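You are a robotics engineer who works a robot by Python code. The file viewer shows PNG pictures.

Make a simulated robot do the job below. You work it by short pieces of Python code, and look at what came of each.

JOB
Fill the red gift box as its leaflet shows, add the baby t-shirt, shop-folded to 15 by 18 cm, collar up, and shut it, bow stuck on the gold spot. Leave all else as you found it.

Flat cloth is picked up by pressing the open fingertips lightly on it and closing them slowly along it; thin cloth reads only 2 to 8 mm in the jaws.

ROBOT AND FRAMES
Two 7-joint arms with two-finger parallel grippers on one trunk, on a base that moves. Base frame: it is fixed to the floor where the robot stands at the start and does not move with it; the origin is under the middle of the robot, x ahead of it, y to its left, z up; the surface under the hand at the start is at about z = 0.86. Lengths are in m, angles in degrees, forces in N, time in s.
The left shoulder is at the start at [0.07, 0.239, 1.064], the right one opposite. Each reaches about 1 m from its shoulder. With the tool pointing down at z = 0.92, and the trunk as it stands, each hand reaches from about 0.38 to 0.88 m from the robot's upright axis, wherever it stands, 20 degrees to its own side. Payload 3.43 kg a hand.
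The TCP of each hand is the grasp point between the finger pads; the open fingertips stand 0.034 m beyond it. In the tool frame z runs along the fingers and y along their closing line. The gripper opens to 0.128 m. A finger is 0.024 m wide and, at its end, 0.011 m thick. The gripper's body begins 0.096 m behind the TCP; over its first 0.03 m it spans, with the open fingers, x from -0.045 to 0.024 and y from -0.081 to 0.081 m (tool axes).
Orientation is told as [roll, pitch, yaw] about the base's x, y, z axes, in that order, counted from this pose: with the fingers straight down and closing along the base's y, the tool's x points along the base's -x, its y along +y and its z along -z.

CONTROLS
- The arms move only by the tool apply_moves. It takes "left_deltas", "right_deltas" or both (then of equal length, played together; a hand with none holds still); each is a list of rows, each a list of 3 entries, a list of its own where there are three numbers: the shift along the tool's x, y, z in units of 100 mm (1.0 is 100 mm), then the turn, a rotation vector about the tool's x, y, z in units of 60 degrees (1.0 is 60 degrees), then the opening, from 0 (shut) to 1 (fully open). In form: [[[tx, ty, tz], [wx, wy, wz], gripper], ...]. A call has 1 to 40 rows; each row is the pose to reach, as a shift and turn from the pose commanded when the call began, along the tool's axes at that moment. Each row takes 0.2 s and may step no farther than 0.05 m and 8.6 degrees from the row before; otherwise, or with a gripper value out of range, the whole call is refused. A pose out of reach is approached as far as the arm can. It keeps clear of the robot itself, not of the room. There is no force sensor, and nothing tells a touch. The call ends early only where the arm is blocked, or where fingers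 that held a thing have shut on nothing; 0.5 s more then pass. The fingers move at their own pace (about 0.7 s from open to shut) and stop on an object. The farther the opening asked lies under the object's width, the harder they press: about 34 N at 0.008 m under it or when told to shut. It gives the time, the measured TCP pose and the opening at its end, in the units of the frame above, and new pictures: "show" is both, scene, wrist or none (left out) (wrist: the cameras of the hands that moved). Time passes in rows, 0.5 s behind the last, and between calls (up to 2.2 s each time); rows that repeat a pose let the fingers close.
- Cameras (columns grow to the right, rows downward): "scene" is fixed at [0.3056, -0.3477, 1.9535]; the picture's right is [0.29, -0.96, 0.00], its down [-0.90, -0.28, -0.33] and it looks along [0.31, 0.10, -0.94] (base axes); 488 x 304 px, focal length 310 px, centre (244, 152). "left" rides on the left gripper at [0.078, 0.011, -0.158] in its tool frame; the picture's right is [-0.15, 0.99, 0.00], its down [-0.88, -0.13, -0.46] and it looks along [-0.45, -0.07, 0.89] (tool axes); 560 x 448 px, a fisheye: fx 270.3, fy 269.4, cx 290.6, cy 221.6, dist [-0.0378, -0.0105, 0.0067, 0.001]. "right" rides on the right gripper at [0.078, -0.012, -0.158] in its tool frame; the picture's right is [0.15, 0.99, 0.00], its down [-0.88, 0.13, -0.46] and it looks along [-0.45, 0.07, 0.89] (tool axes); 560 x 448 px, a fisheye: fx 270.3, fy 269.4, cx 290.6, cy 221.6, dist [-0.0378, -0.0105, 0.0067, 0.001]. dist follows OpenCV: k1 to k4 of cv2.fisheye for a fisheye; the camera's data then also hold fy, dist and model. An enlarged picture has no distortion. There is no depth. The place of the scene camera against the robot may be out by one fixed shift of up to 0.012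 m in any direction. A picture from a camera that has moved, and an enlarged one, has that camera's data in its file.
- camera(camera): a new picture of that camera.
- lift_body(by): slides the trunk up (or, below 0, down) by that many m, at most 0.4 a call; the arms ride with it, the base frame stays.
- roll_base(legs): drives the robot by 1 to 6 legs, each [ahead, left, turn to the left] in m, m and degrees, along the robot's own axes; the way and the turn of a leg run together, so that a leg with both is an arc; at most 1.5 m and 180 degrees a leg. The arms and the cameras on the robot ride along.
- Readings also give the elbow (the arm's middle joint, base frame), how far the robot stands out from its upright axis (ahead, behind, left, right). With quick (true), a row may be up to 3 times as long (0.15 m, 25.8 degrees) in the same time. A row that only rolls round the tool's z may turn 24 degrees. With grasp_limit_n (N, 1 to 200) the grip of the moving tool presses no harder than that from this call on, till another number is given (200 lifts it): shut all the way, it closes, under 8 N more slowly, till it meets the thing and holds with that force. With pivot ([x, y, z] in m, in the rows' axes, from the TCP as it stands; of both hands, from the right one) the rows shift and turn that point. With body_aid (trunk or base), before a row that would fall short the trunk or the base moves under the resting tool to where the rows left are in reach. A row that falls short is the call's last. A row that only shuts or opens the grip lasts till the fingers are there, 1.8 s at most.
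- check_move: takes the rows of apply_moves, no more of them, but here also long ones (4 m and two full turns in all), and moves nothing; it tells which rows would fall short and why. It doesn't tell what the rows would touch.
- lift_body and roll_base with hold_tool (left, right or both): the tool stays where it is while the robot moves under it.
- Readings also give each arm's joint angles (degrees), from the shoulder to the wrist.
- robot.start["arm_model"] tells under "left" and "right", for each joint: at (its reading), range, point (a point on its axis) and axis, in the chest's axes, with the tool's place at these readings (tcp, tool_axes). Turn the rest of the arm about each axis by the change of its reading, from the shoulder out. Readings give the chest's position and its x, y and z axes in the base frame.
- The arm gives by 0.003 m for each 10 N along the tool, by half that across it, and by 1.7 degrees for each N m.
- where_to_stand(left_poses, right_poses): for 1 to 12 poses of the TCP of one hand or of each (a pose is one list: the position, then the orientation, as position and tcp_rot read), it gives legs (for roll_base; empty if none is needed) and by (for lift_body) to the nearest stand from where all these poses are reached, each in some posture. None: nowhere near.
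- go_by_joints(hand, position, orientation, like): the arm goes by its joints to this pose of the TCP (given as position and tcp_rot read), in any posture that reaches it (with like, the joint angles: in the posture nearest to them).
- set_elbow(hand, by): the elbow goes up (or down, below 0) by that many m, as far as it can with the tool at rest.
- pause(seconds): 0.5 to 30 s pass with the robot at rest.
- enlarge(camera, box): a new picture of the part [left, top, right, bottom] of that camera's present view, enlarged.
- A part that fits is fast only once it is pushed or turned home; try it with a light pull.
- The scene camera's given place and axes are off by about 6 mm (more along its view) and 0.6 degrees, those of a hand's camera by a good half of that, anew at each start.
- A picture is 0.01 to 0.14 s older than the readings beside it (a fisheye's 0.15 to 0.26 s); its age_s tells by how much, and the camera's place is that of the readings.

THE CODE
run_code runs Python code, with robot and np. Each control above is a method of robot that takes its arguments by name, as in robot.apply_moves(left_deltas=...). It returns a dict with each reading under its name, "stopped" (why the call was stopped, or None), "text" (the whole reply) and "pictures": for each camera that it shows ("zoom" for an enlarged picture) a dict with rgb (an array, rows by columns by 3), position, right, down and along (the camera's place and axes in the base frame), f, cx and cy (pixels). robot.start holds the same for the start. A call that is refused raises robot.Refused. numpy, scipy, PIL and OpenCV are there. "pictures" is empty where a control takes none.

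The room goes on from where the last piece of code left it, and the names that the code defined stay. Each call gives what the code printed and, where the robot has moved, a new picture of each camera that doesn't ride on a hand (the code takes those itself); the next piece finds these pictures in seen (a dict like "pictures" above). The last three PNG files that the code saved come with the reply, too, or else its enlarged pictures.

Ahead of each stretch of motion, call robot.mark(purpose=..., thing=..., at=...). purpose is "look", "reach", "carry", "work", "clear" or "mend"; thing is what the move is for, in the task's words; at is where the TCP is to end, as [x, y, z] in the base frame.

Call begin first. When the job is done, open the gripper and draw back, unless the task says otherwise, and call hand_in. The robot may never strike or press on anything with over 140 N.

Request:
begin()

```text
The code runs in /workdir/runs/start0.
t: 0.0
left_position: [0.5575, -0.0064, 1.0945]
left_tcp_rot: [0.0, 0.1, 0.1]
left_grip_width: 0.1279
left_joint angles: [118.9, 13.6, -89.6, 86.7, -62.3, 98.3, -104.7]
left_elbow: [0.441, 0.308, 1.269]
right_position: [0.398, -0.4525, 1.0918]
right_tcp_rot: [0.1, 0.1, 0.0]
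right_grip_width: 0.1279
right_joint angles: [-0.5, 117.9, 23.3, 115.5, -55.0, 96.0, -146.6]
right_elbow: [0.102, -0.612, 1.276]
trunk travel left (down, up): [-0.544, 0.396]
robot x, y, heading: [0.0049, 0.0015, -0.2]
stands out: [0.6, 0.3, 0.37, 0.7]
chest position: [0.0034, -0.0018, 1.0633]
chest axes: [[1.0, 0.0001, -0.0032], [-0.0001, 1.0, 0.0017], [0.0032, -0.0017, 1.0]]
at 0 s; pictures: scene
```

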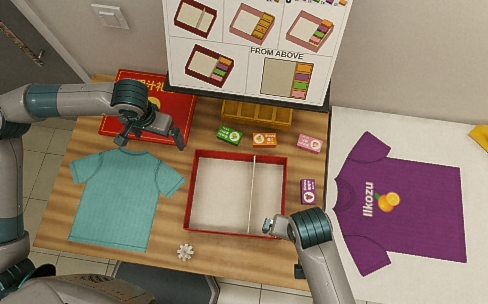

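```python
import json
print(robot.start.keys())
print(robot.start['text'] if 'text' in robot.start else '')
print(json.dumps(robot.start['arm_model'],default=str))
from PIL import Image
def save(p,name,scale=1):
    im=Image.fromarray(np.asarray(p['rgb']).astype(np.uint8))
    if scale!=1: im=im.resize((int(im.width*scale),int(im.height*scale)),Image.LANCZOS)
    im.save(name)
z=robot.enlarge(camera='scene',box=[160,0,350,115]);save(z['pictures']['zoom'],'a.png')
print(z['text'])
print({k:(v if k!='rgb' else v.shape) for k,v in z['pictures']['zoom'].items()})
z=robot.enlarge(camera='scene',box=[170,90,340,250]);save(z['pictures']['zoom'],'b.png')
z=robot.enlarge(camera='scene',box=[40,60,220,270]);save(z['pictures']['zoom'],'c.png')
```

```text
dict_keys(['stopped', 'text', 't', 'left_position', 'left_tcp_rot', 'left_grip_width', 'left_joint angles', 'left_elbow', 'right_position', 'right_tcp_rot', 'right_grip_width', 'right_joint angles', 'right_elbow', 'trunk travel left (down, up)', 'robot x, y, heading', 'stands out', 'chest position', 'chest axes', 'pictures', 'arm_model'])
t: 0.0
left_position: [0.5575, -0.0064, 1.0945]
left_tcp_rot: [0.0, 0.1, 0.1]
left_grip_width: 0.1279
left_joint angles: [118.9, 13.6, -89.6, 86.7, -62.3, 98.3, -104.7]
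left_elbow: [0.441, 0.308, 1.269]
right_position: [0.398, -0.4525, 1.0918]
right_tcp_rot: [0.1, 0.1, 0.0]
right_grip_width: 0.1279
right_joint angles: [-0.5, 117.9, 23.3, 115.5, -55.0, 96.0, -146.6]
right_elbow: [0.102, -0.612, 1.276]
trunk travel left (down, up): [-0.544, 0.396]
robot x, y, heading: [0.0049, 0.0015, -0.2]
stands out: [0.6, 0.3, 0.37, 0.7]
chest position: [0.0034, -0.0018, 1.0633]
chest axes: [[1.0, 0.0001, -0.0032], [-0.0001, 1.0, 0.0017], [0.0032, -0.0017, 1.0]]
{"left": {"at": [118.86, 13.57, -89.64, 86.66, -62.31, 98.29, -104.69], "range": [[-66.0, 170.0], [-23.0, 147.0], [-147.0, 147.0], [2.0, 144.0], [-164.0, 164.0], [-115.0, 115.0], [-172.0, 172.0]], "point": [[0.0666, 0.1651, 0.0003], [0.0666, 0.2412, 0.0002], [0.1758, 0.2715, 0.0608], [0.4373, 0.3104, 0.2061], [0.4916, 0.2169, 0.2372], [0.5491, -0.0021, 0.2711], [0.5494, -0.0022, 0.2161]], "axis": [[0.0, -1.0, 0.0017], [-0.4854, 0.0015, 0.8743], [-0.8499, -0.2354, -0.4715], [0.4867, -0.0075, -0.8735], [-0.2512, 0.9565, -0.1482], [0.967, 0.2547, 0.0047], [-0.0056, 0.0028, 1.0]], "slides": [false, false, false, false, false, false, false], "tcp": [0.5504, -0.0027, 0.0351], "tool_axes": [[-1.0, -0.0013, -0.0056], [-0.0012, 1.0, -0.0028], [0.0056, -0.0028, -1.0]]}, "right": {"at": [-0.45, 117.94, 23.3, 115.53, -55.04, 96.01, -146.58], "range": [[-66.0, 170.0], [-23.0, 147.0], [-147.0, 147.0], [2.0, 144.0], [-164.0, 164.0], [-115.0, 115.0], [-172.0, 172.0]], "point": [[0.0666, -0.1615, 0.0008], [0.0666, -0.2376, 0.001], [0.0668, -0.3511, 0.0614], [0.0975, -0.6097, 0.2136], [0.1999, -0.574, 0.244], [0.3897, -0.4486, 0.2689], [0.39, -0.4486, 0.2139]], "axis": [[0.0, -1.0, 0.0017], [-1.0, 0.0, 0.0046], [0.0022, -0.8827, 0.47], [-0.3918, 0.4317, 0.8125], [0.8293, 0.5481, 0.1087], [-0.551, 0.8345, -0.0038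], [0.0054, -0.001, -1.0]], "slides": [false, false, false, false, false, false, false], "tcp": [0.391, -0.4488, 0.0329], "tool_axes": [[-1.0, -0.0003, -0.0054], [-0.0003, 1.0, -0.001], [0.0054, -0.001, -1.0]]}}
2.57 times; it has an f, cx and cy of its own
{'position': array([ 0.3056, -0.3477,  1.9535]), 'right': array([ 0.2915, -0.9566,  0.    ]), 'down': array([-0.9038, -0.2754, -0.3277]), 'along': array([ 0.3134,  0.0955, -0.9448]), 'f': 796.2, 'cx': 215.7, 'cy': 390.4, 'age_s': 0.065, 'rgb': (304, 488, 3)}
at 0 s; pictures: a.png, b.png, c.png
```

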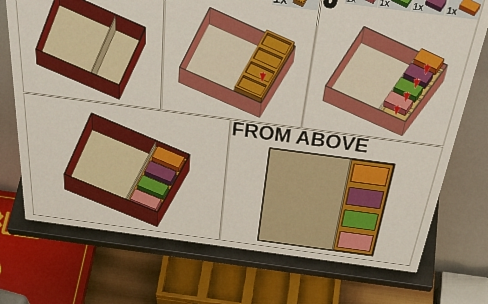

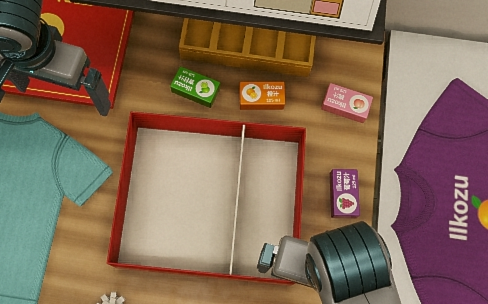

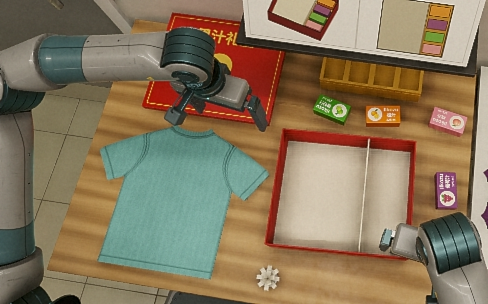

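```python
for c in ['left','right']:
    r=robot.camera(camera=c); p=r['pictures'][c]; save(p,c+'.png',1.8)
    print({k:(v if k!='rgb' else v.shape) for k,v in p.items()})
r=robot.camera(camera='scene'); save(r['pictures']['scene'],'s.png',2.5)
```

```text
{'position': array([0.4803, 0.0045, 1.2538]), 'right': array([1.459e-01, 9.893e-01, 7.000e-04]), 'down': array([ 0.8811, -0.1303,  0.4547]), 'along': array([ 0.4499, -0.0657, -0.8907]), 'f': 270.3, 'cx': 290.6, 'cy': 221.6, 'fy': 269.4, 'dist': array([-0.0378, -0.0105,  0.0067,  0.001 ]), 'model': 'fisheye', 'age_s': 0.226, 'rgb': (448, 560, 3)}
{'position': array([ 0.3201, -0.4649,  1.2503]), 'right': array([-0.1457,  0.9893,  0.0027]), 'down': array([0.8812, 0.1285, 0.455 ]), 'along': array([ 0.4499,  0.0687, -0.8904]), 'f': 270.3, 'cx': 290.6, 'cy': 221.6, 'fy': 269.4, 'dist': array([-0.0378, -0.0105,  0.0067,  0.001 ]), 'model': 'fisheye', 'age_s': 0.195, 'rgb': (448, 560, 3)}
at 0 s; pictures: left.png, right.png, s.png
```

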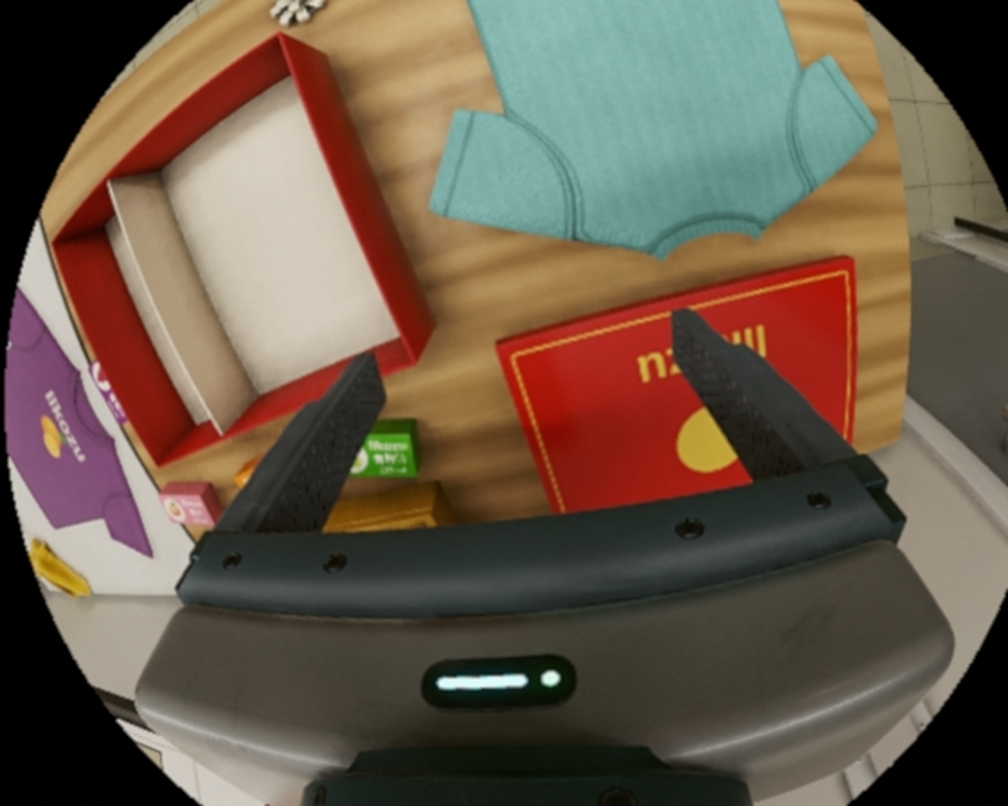

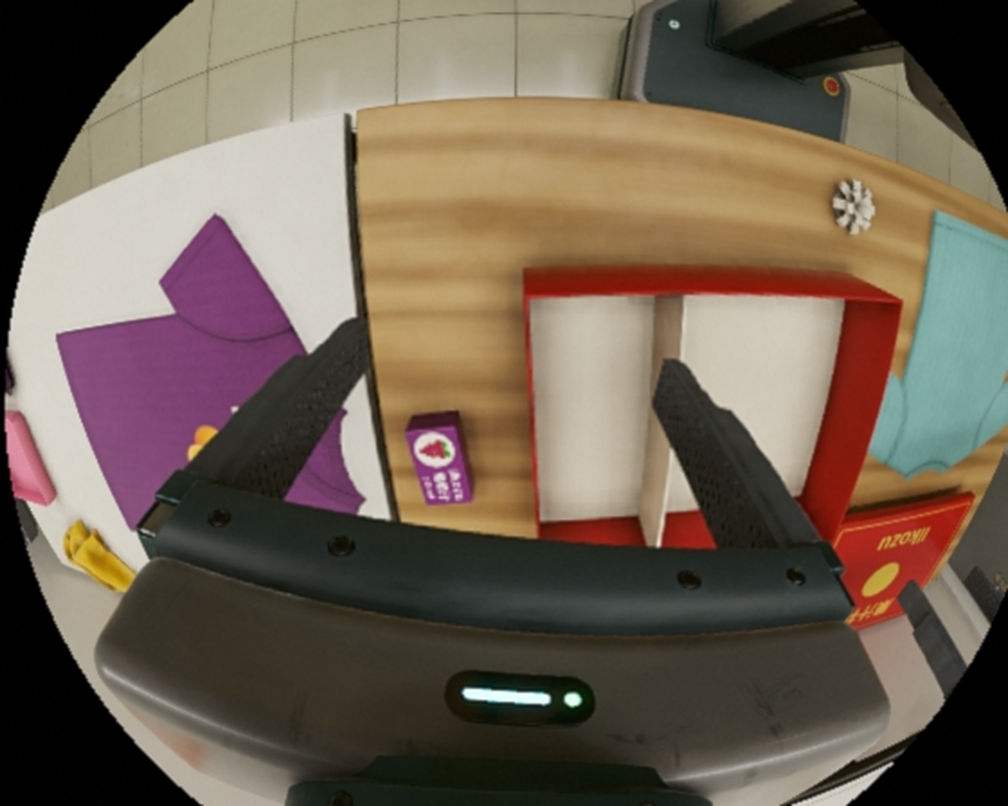

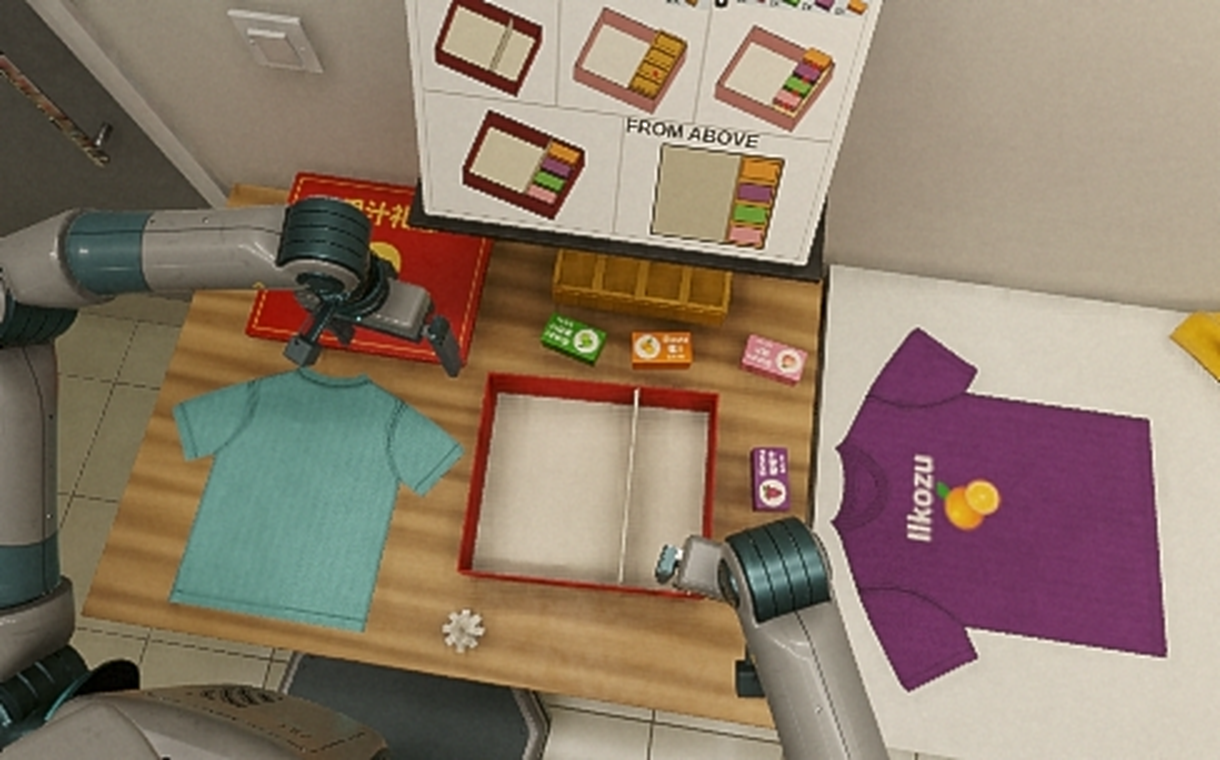

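```python
def zoom(cam,box,name,scale=2):
    z=robot.enlarge(camera=cam,box=box)['pictures']['zoom']; save(z,name,scale); return z
z1=zoom('scene',[165,0,260,59],'a.png')
z2=zoom('scene',[260,0,355,59],'b.png')
z3=zoom('scene',[245,45,340,110],'c.png')
```

```text
at 0 s; pictures: a.png, b.png, c.png
```

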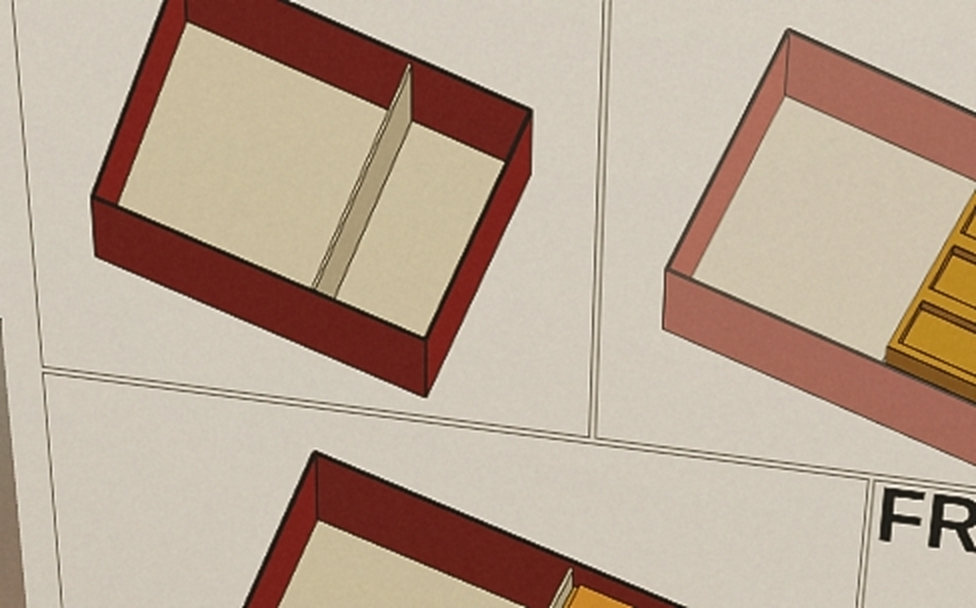

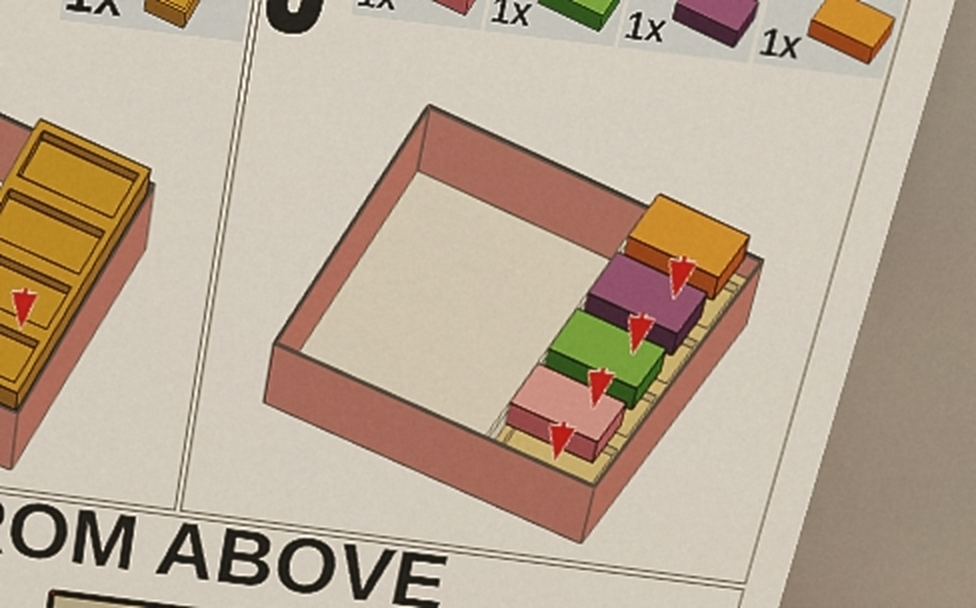

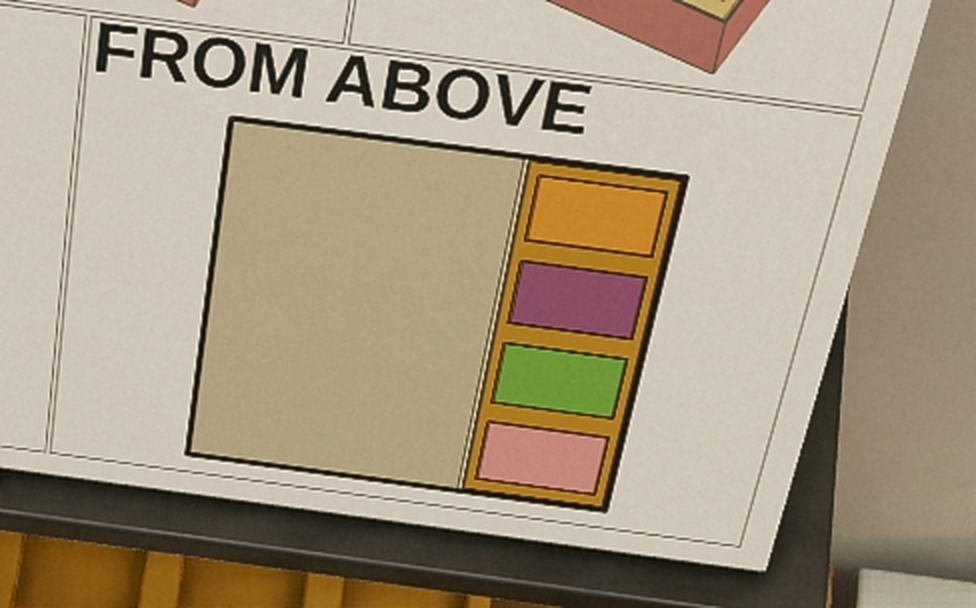

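```python
Z={}
Z['tray']=zoom('scene',[210,85,305,155],'a.png',2.4)
Z['right']=zoom('scene',[270,95,350,215],'b.png',2.8)
Z['box']=zoom('scene',[172,140,300,250],'c.png',2.8)
for k,v in Z.items(): print(k,v['rgb'].shape,v['f'],v['cx'],v['cy'])
```

```text
tray (304, 488, 3) 1346.2 185.4 291.0
right (304, 488, 3) 785.3 76.8 144.4
box (304, 488, 3) 856.7 266.1 33.2
at 0 s; pictures: a.png, b.png, c.png
```

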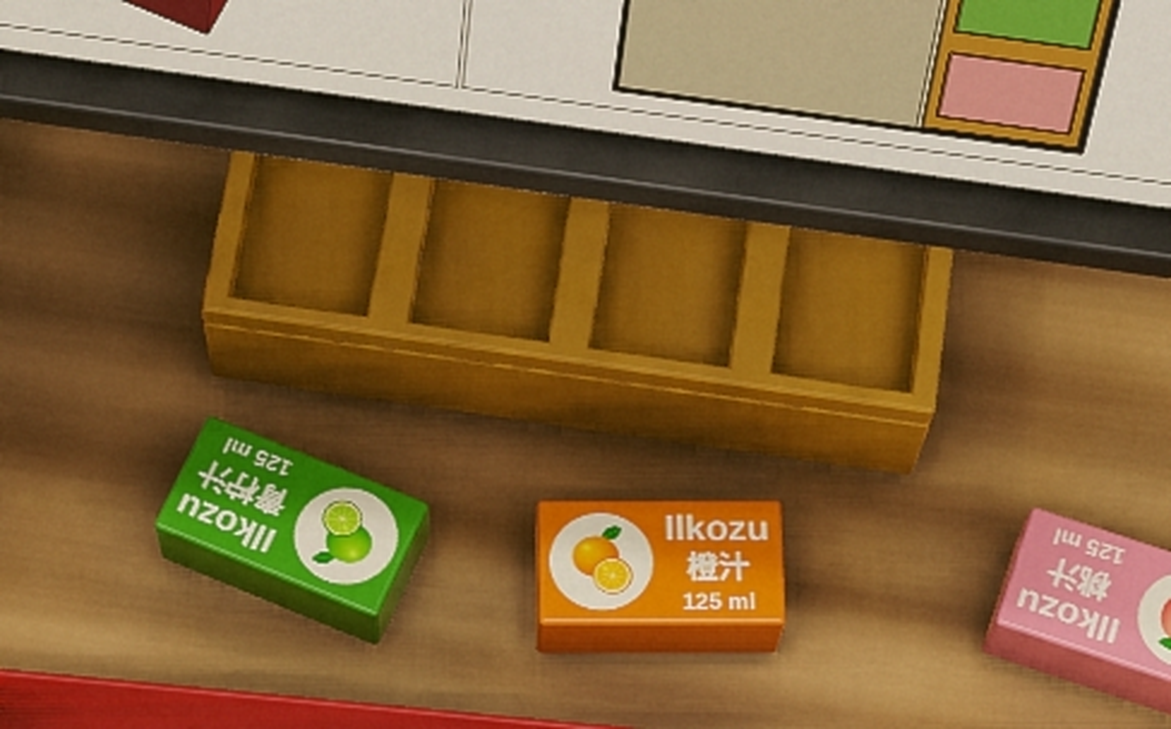

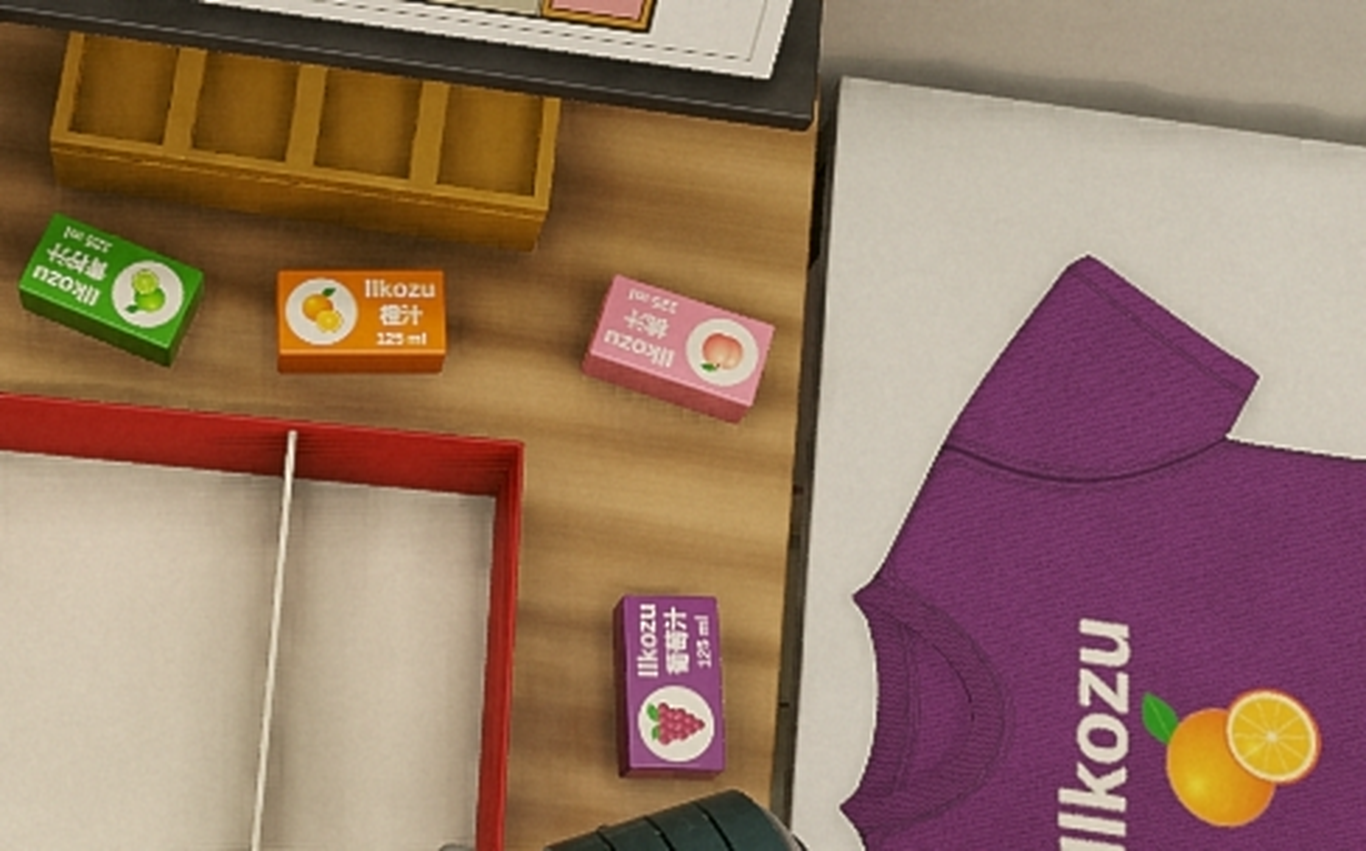

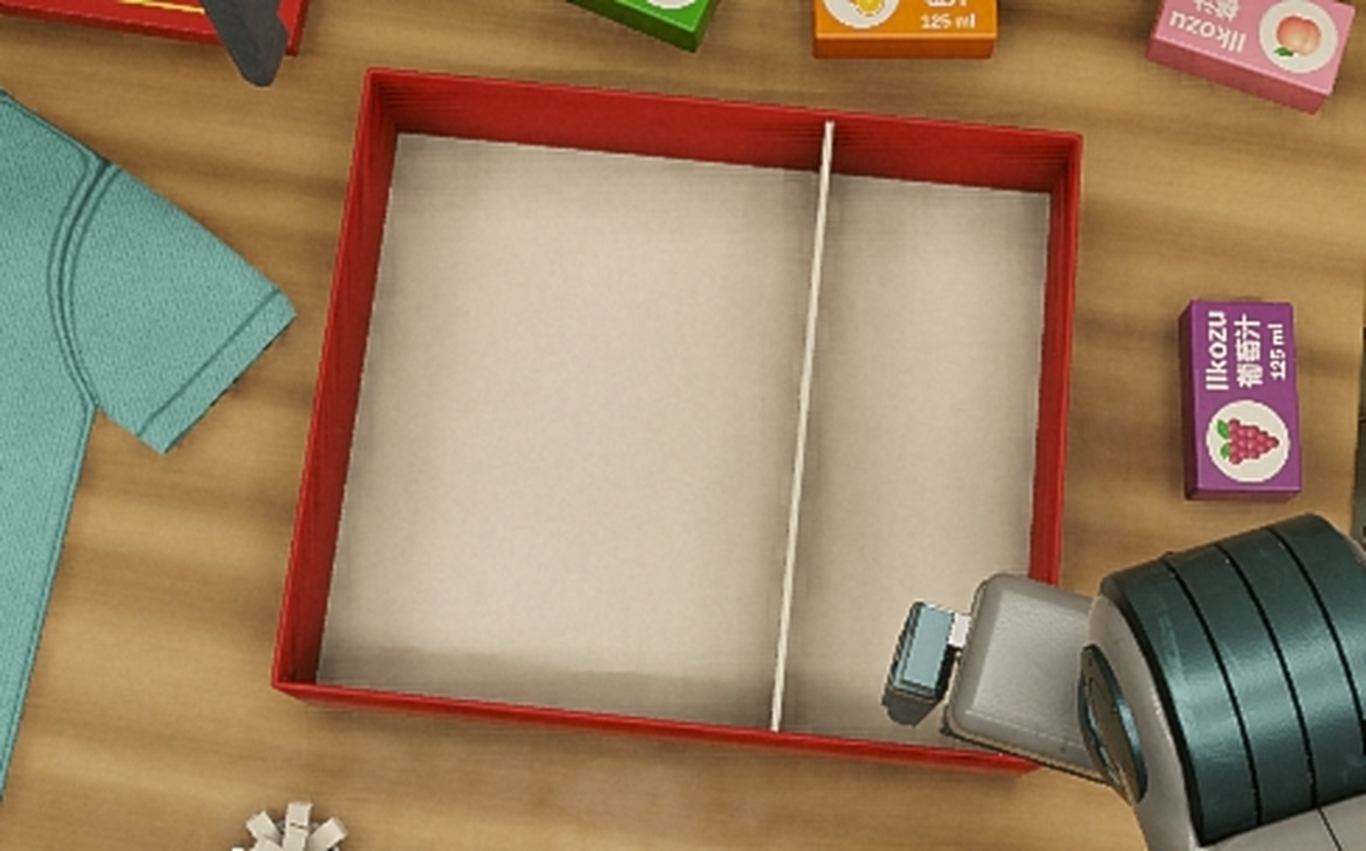

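```python
import cv2
from scipy.spatial.transform import Rotation as Rot
np.set_printoptions(precision=4,suppress=True,linewidth=160)
def ray(p,u,v,s=1):
    # u,v in pixels of picture saved at scale s
    u=(u+0.5)/s-0.5; v=(v+0.5)/s-0.5
    if p.get('model')=='fisheye':
        x=(u-p['cx'])/p['f']; y=(v-p['cy'])/p['fy']; td=np.hypot(x,y); k=p['dist']; t=td
        for _ in range(30):
            f=t*(1+k[0]*t**2+k[1]*t**4+k[2]*t**6+k[3]*t**8)-td
            t-=f/(1+3*k[0]*t**2+5*k[1]*t**4+7*k[2]*t**6+9*k[3]*t**8)
        d=np.array([np.sin(t)*x/max(td,1e-9),np.sin(t)*y/max(td,1e-9),np.cos(t)])
    else:
        d=np.array([(u-p['cx'])/p['f'],(v-p['cy'])/p['f'],1.])
    D=d[0]*np.array(p['right'])+d[1]*np.array(p['down'])+d[2]*np.array(p['along'])
    return np.array(p['position'],float),D/np.linalg.norm(D)
def onz(p,u,v,z,s=1):
    o,d=ray(p,u,v,s); return o+d*(z-o[2])/d[2]
def proj(p,X,s=1):
    X=np.atleast_2d(np.array(X,float)); q=X-np.array(p['position'])
    x=q@np.array(p['right']);y=q@np.array(p['down']);z=q@np.array(p['along'])
    if p.get('model')=='fisheye':
        r=np.hypot(x,y); t=np.arctan2(r,z);k=p['dist']; td=t*(1+k[0]*t**2+k[1]*t**4+k[2]*t**6+k[3]*t**8)
        u=p['cx']+p['f']*td*x/np.maximum(r,1e-9); v=p['cy']+p['fy']*td*y/np.maximum(r,1e-9)
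    else:
        u=p['cx']+p['f']*x/z; v=p['cy']+p['f']*y/z
    return np.stack([(u+0.5)*s-0.5,(v+0.5)*s-0.5],1)
def tri(*rays):
    A=np.zeros((3,3));b=np.zeros(3)
    for o,d in rays:
        M=np.eye(3)-np.outer(d,d);A+=M;b+=M@o
    X=np.linalg.solve(A,b)
    return X,[float(np.linalg.norm(np.cross(X-o,d))) for o,d in rays]
def ortho(p,x0,x1,y0,y1,z,res=0.0005):
    # top view: up = +x, right = -y
    xs=np.arange(x1,x0,-res); ys=np.arange(y1,y0,-res)
    XX,YY=np.meshgrid(xs,ys,indexing='ij')
    uv=proj(p,np.stack([XX.ravel(),YY.ravel(),np.full(XX.size,z)],1)).astype(np.float32)
    im=cv2.remap(np.asarray(p['rgb']).astype(np.uint8),uv[:,0].reshape(XX.shape),uv[:,1].reshape(XX.shape),cv2.INTER_CUBIC)
    return im
def grid(im,x0,x1,y0,y1,res,step=0.05):
    im=im.copy()
    for x in np.arange(np.ceil(x0/step-1e-6)*step,x1,step):
        r=int(round((x1-x)/res)); 
        for c in range(0,im.shape[1],8): cv2.line(im,(c,r),(c+1,r),(0,0,255),1)
        cv2.putText(im,'%.2f'%x,(2,r-2),cv2.FONT_HERSHEY_SIMPLEX,0.4,(0,0,255),1)
    for y in np.arange(np.ceil(y0/step-1e-6)*step,y1,step):
        c=int(round((y1-y)/res))
        for r in range(0,im.shape[0],8): cv2.line(im,(c,r),(c,r+1),(0,0,255),1)
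        cv2.putText(im,'%.2f'%y,(c+2,12),cv2.FONT_HERSHEY_SIMPLEX,0.4,(0,0,255),1)
    return im
def osave(p,name,x0,x1,y0,y1,z,res=0.0005,step=0.05):
    im=ortho(p,x0,x1,y0,y1,z,res); Image.fromarray(grid(im,x0,x1,y0,y1,res,step)).save(name); return im
S0=robot.camera(camera='scene')['pictures']['scene']
L0=robot.camera(camera='left')['pictures']['left']
R0=robot.camera(camera='right')['pictures']['right']
Z['all']=robot.enlarge(camera='scene',box=[30,60,350,300])['pictures']['zoom']
osave(Z['all'],'a.png',0.2,1.1,-0.65,0.55,0.86,0.001)
Z['shirt']=zoom('scene',[60,135,210,270],'b.png',2.8)
Z['lid']=zoom('scene',[90,60,210,155],'c.png',2.8)
```

```text
at 0 s; pictures: a.png, b.png, c.png
```

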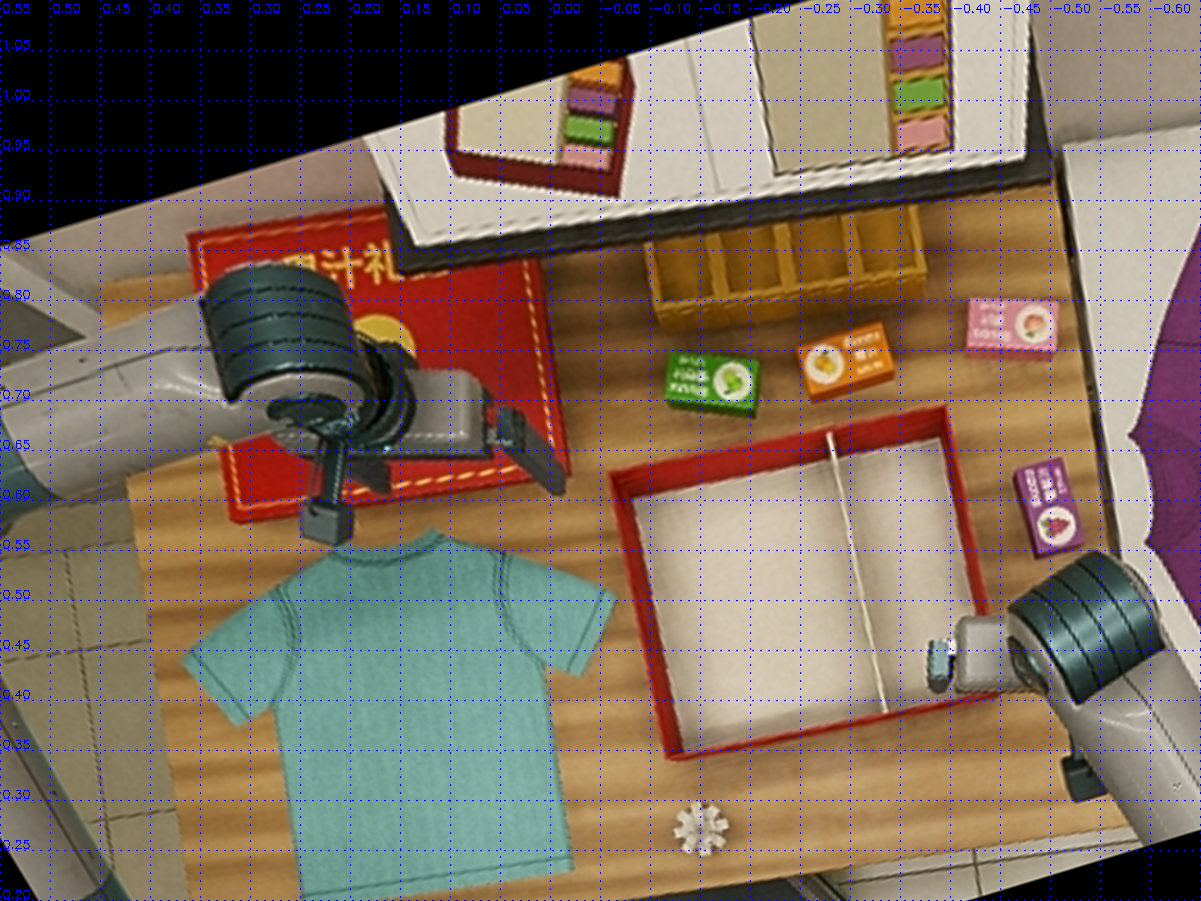

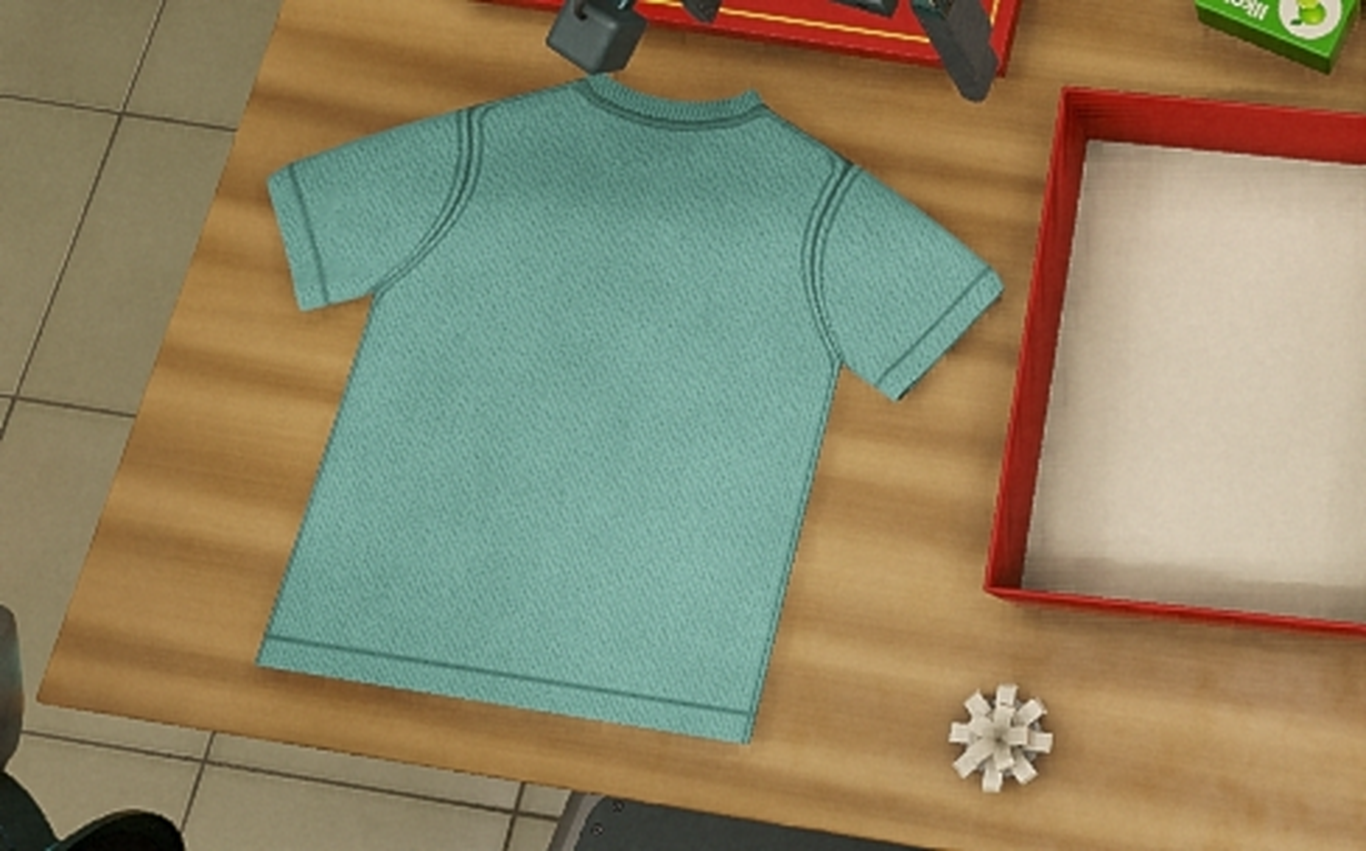

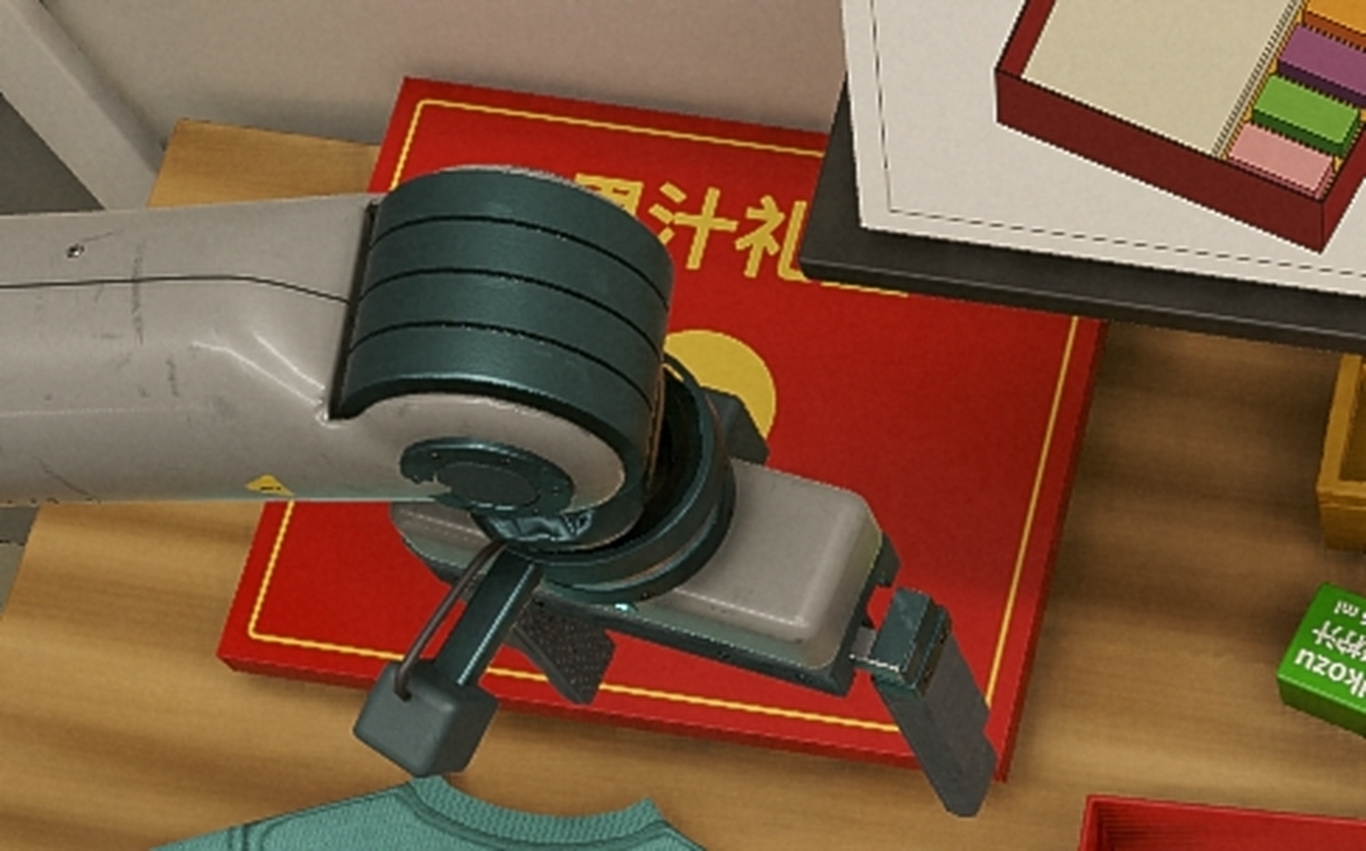

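```python
Z['L1']=zoom('left',[20,10,260,300],'a.png',2.2)
Z['L2']=zoom('left',[230,0,510,300],'b.png',2.2)
Z['R1']=zoom('right',[210,80,530,340],'c.png',2.2)
for k in ['L1','L2','R1']: print({a:(b if a!='rgb' else b.shape) for a,b in Z[k].items()})
```

```text
{'position': array([0.4803, 0.0045, 1.2538]), 'right': array([0.1459, 0.9893, 0.0007]), 'down': array([ 0.8811, -0.1303,  0.4547]), 'along': array([ 0.4499, -0.0657, -0.8907]), 'f': 208.6, 'cx': 447.2, 'cy': 447.2, 'age_s': 0.226, 'rgb': (560, 560, 3)}
{'position': array([0.4803, 0.0045, 1.2538]), 'right': array([0.1459, 0.9893, 0.0007]), 'down': array([ 0.8811, -0.1303,  0.4547]), 'along': array([ 0.4499, -0.0657, -0.8907]), 'f': 218.5, 'cx': 91.2, 'cy': 468.4, 'age_s': 0.226, 'rgb': (560, 560, 3)}
{'position': array([ 0.3201, -0.4649,  1.2503]), 'right': array([-0.1457,  0.9893,  0.0027]), 'down': array([0.8812, 0.1285, 0.455 ]), 'along': array([ 0.4499,  0.0687, -0.8904]), 'f': 286.5, 'cx': 99.4, 'cy': 309.7, 'age_s': 0.195, 'rgb': (560, 560, 3)}
at 0 s; pictures: a.png, b.png, c.png
```

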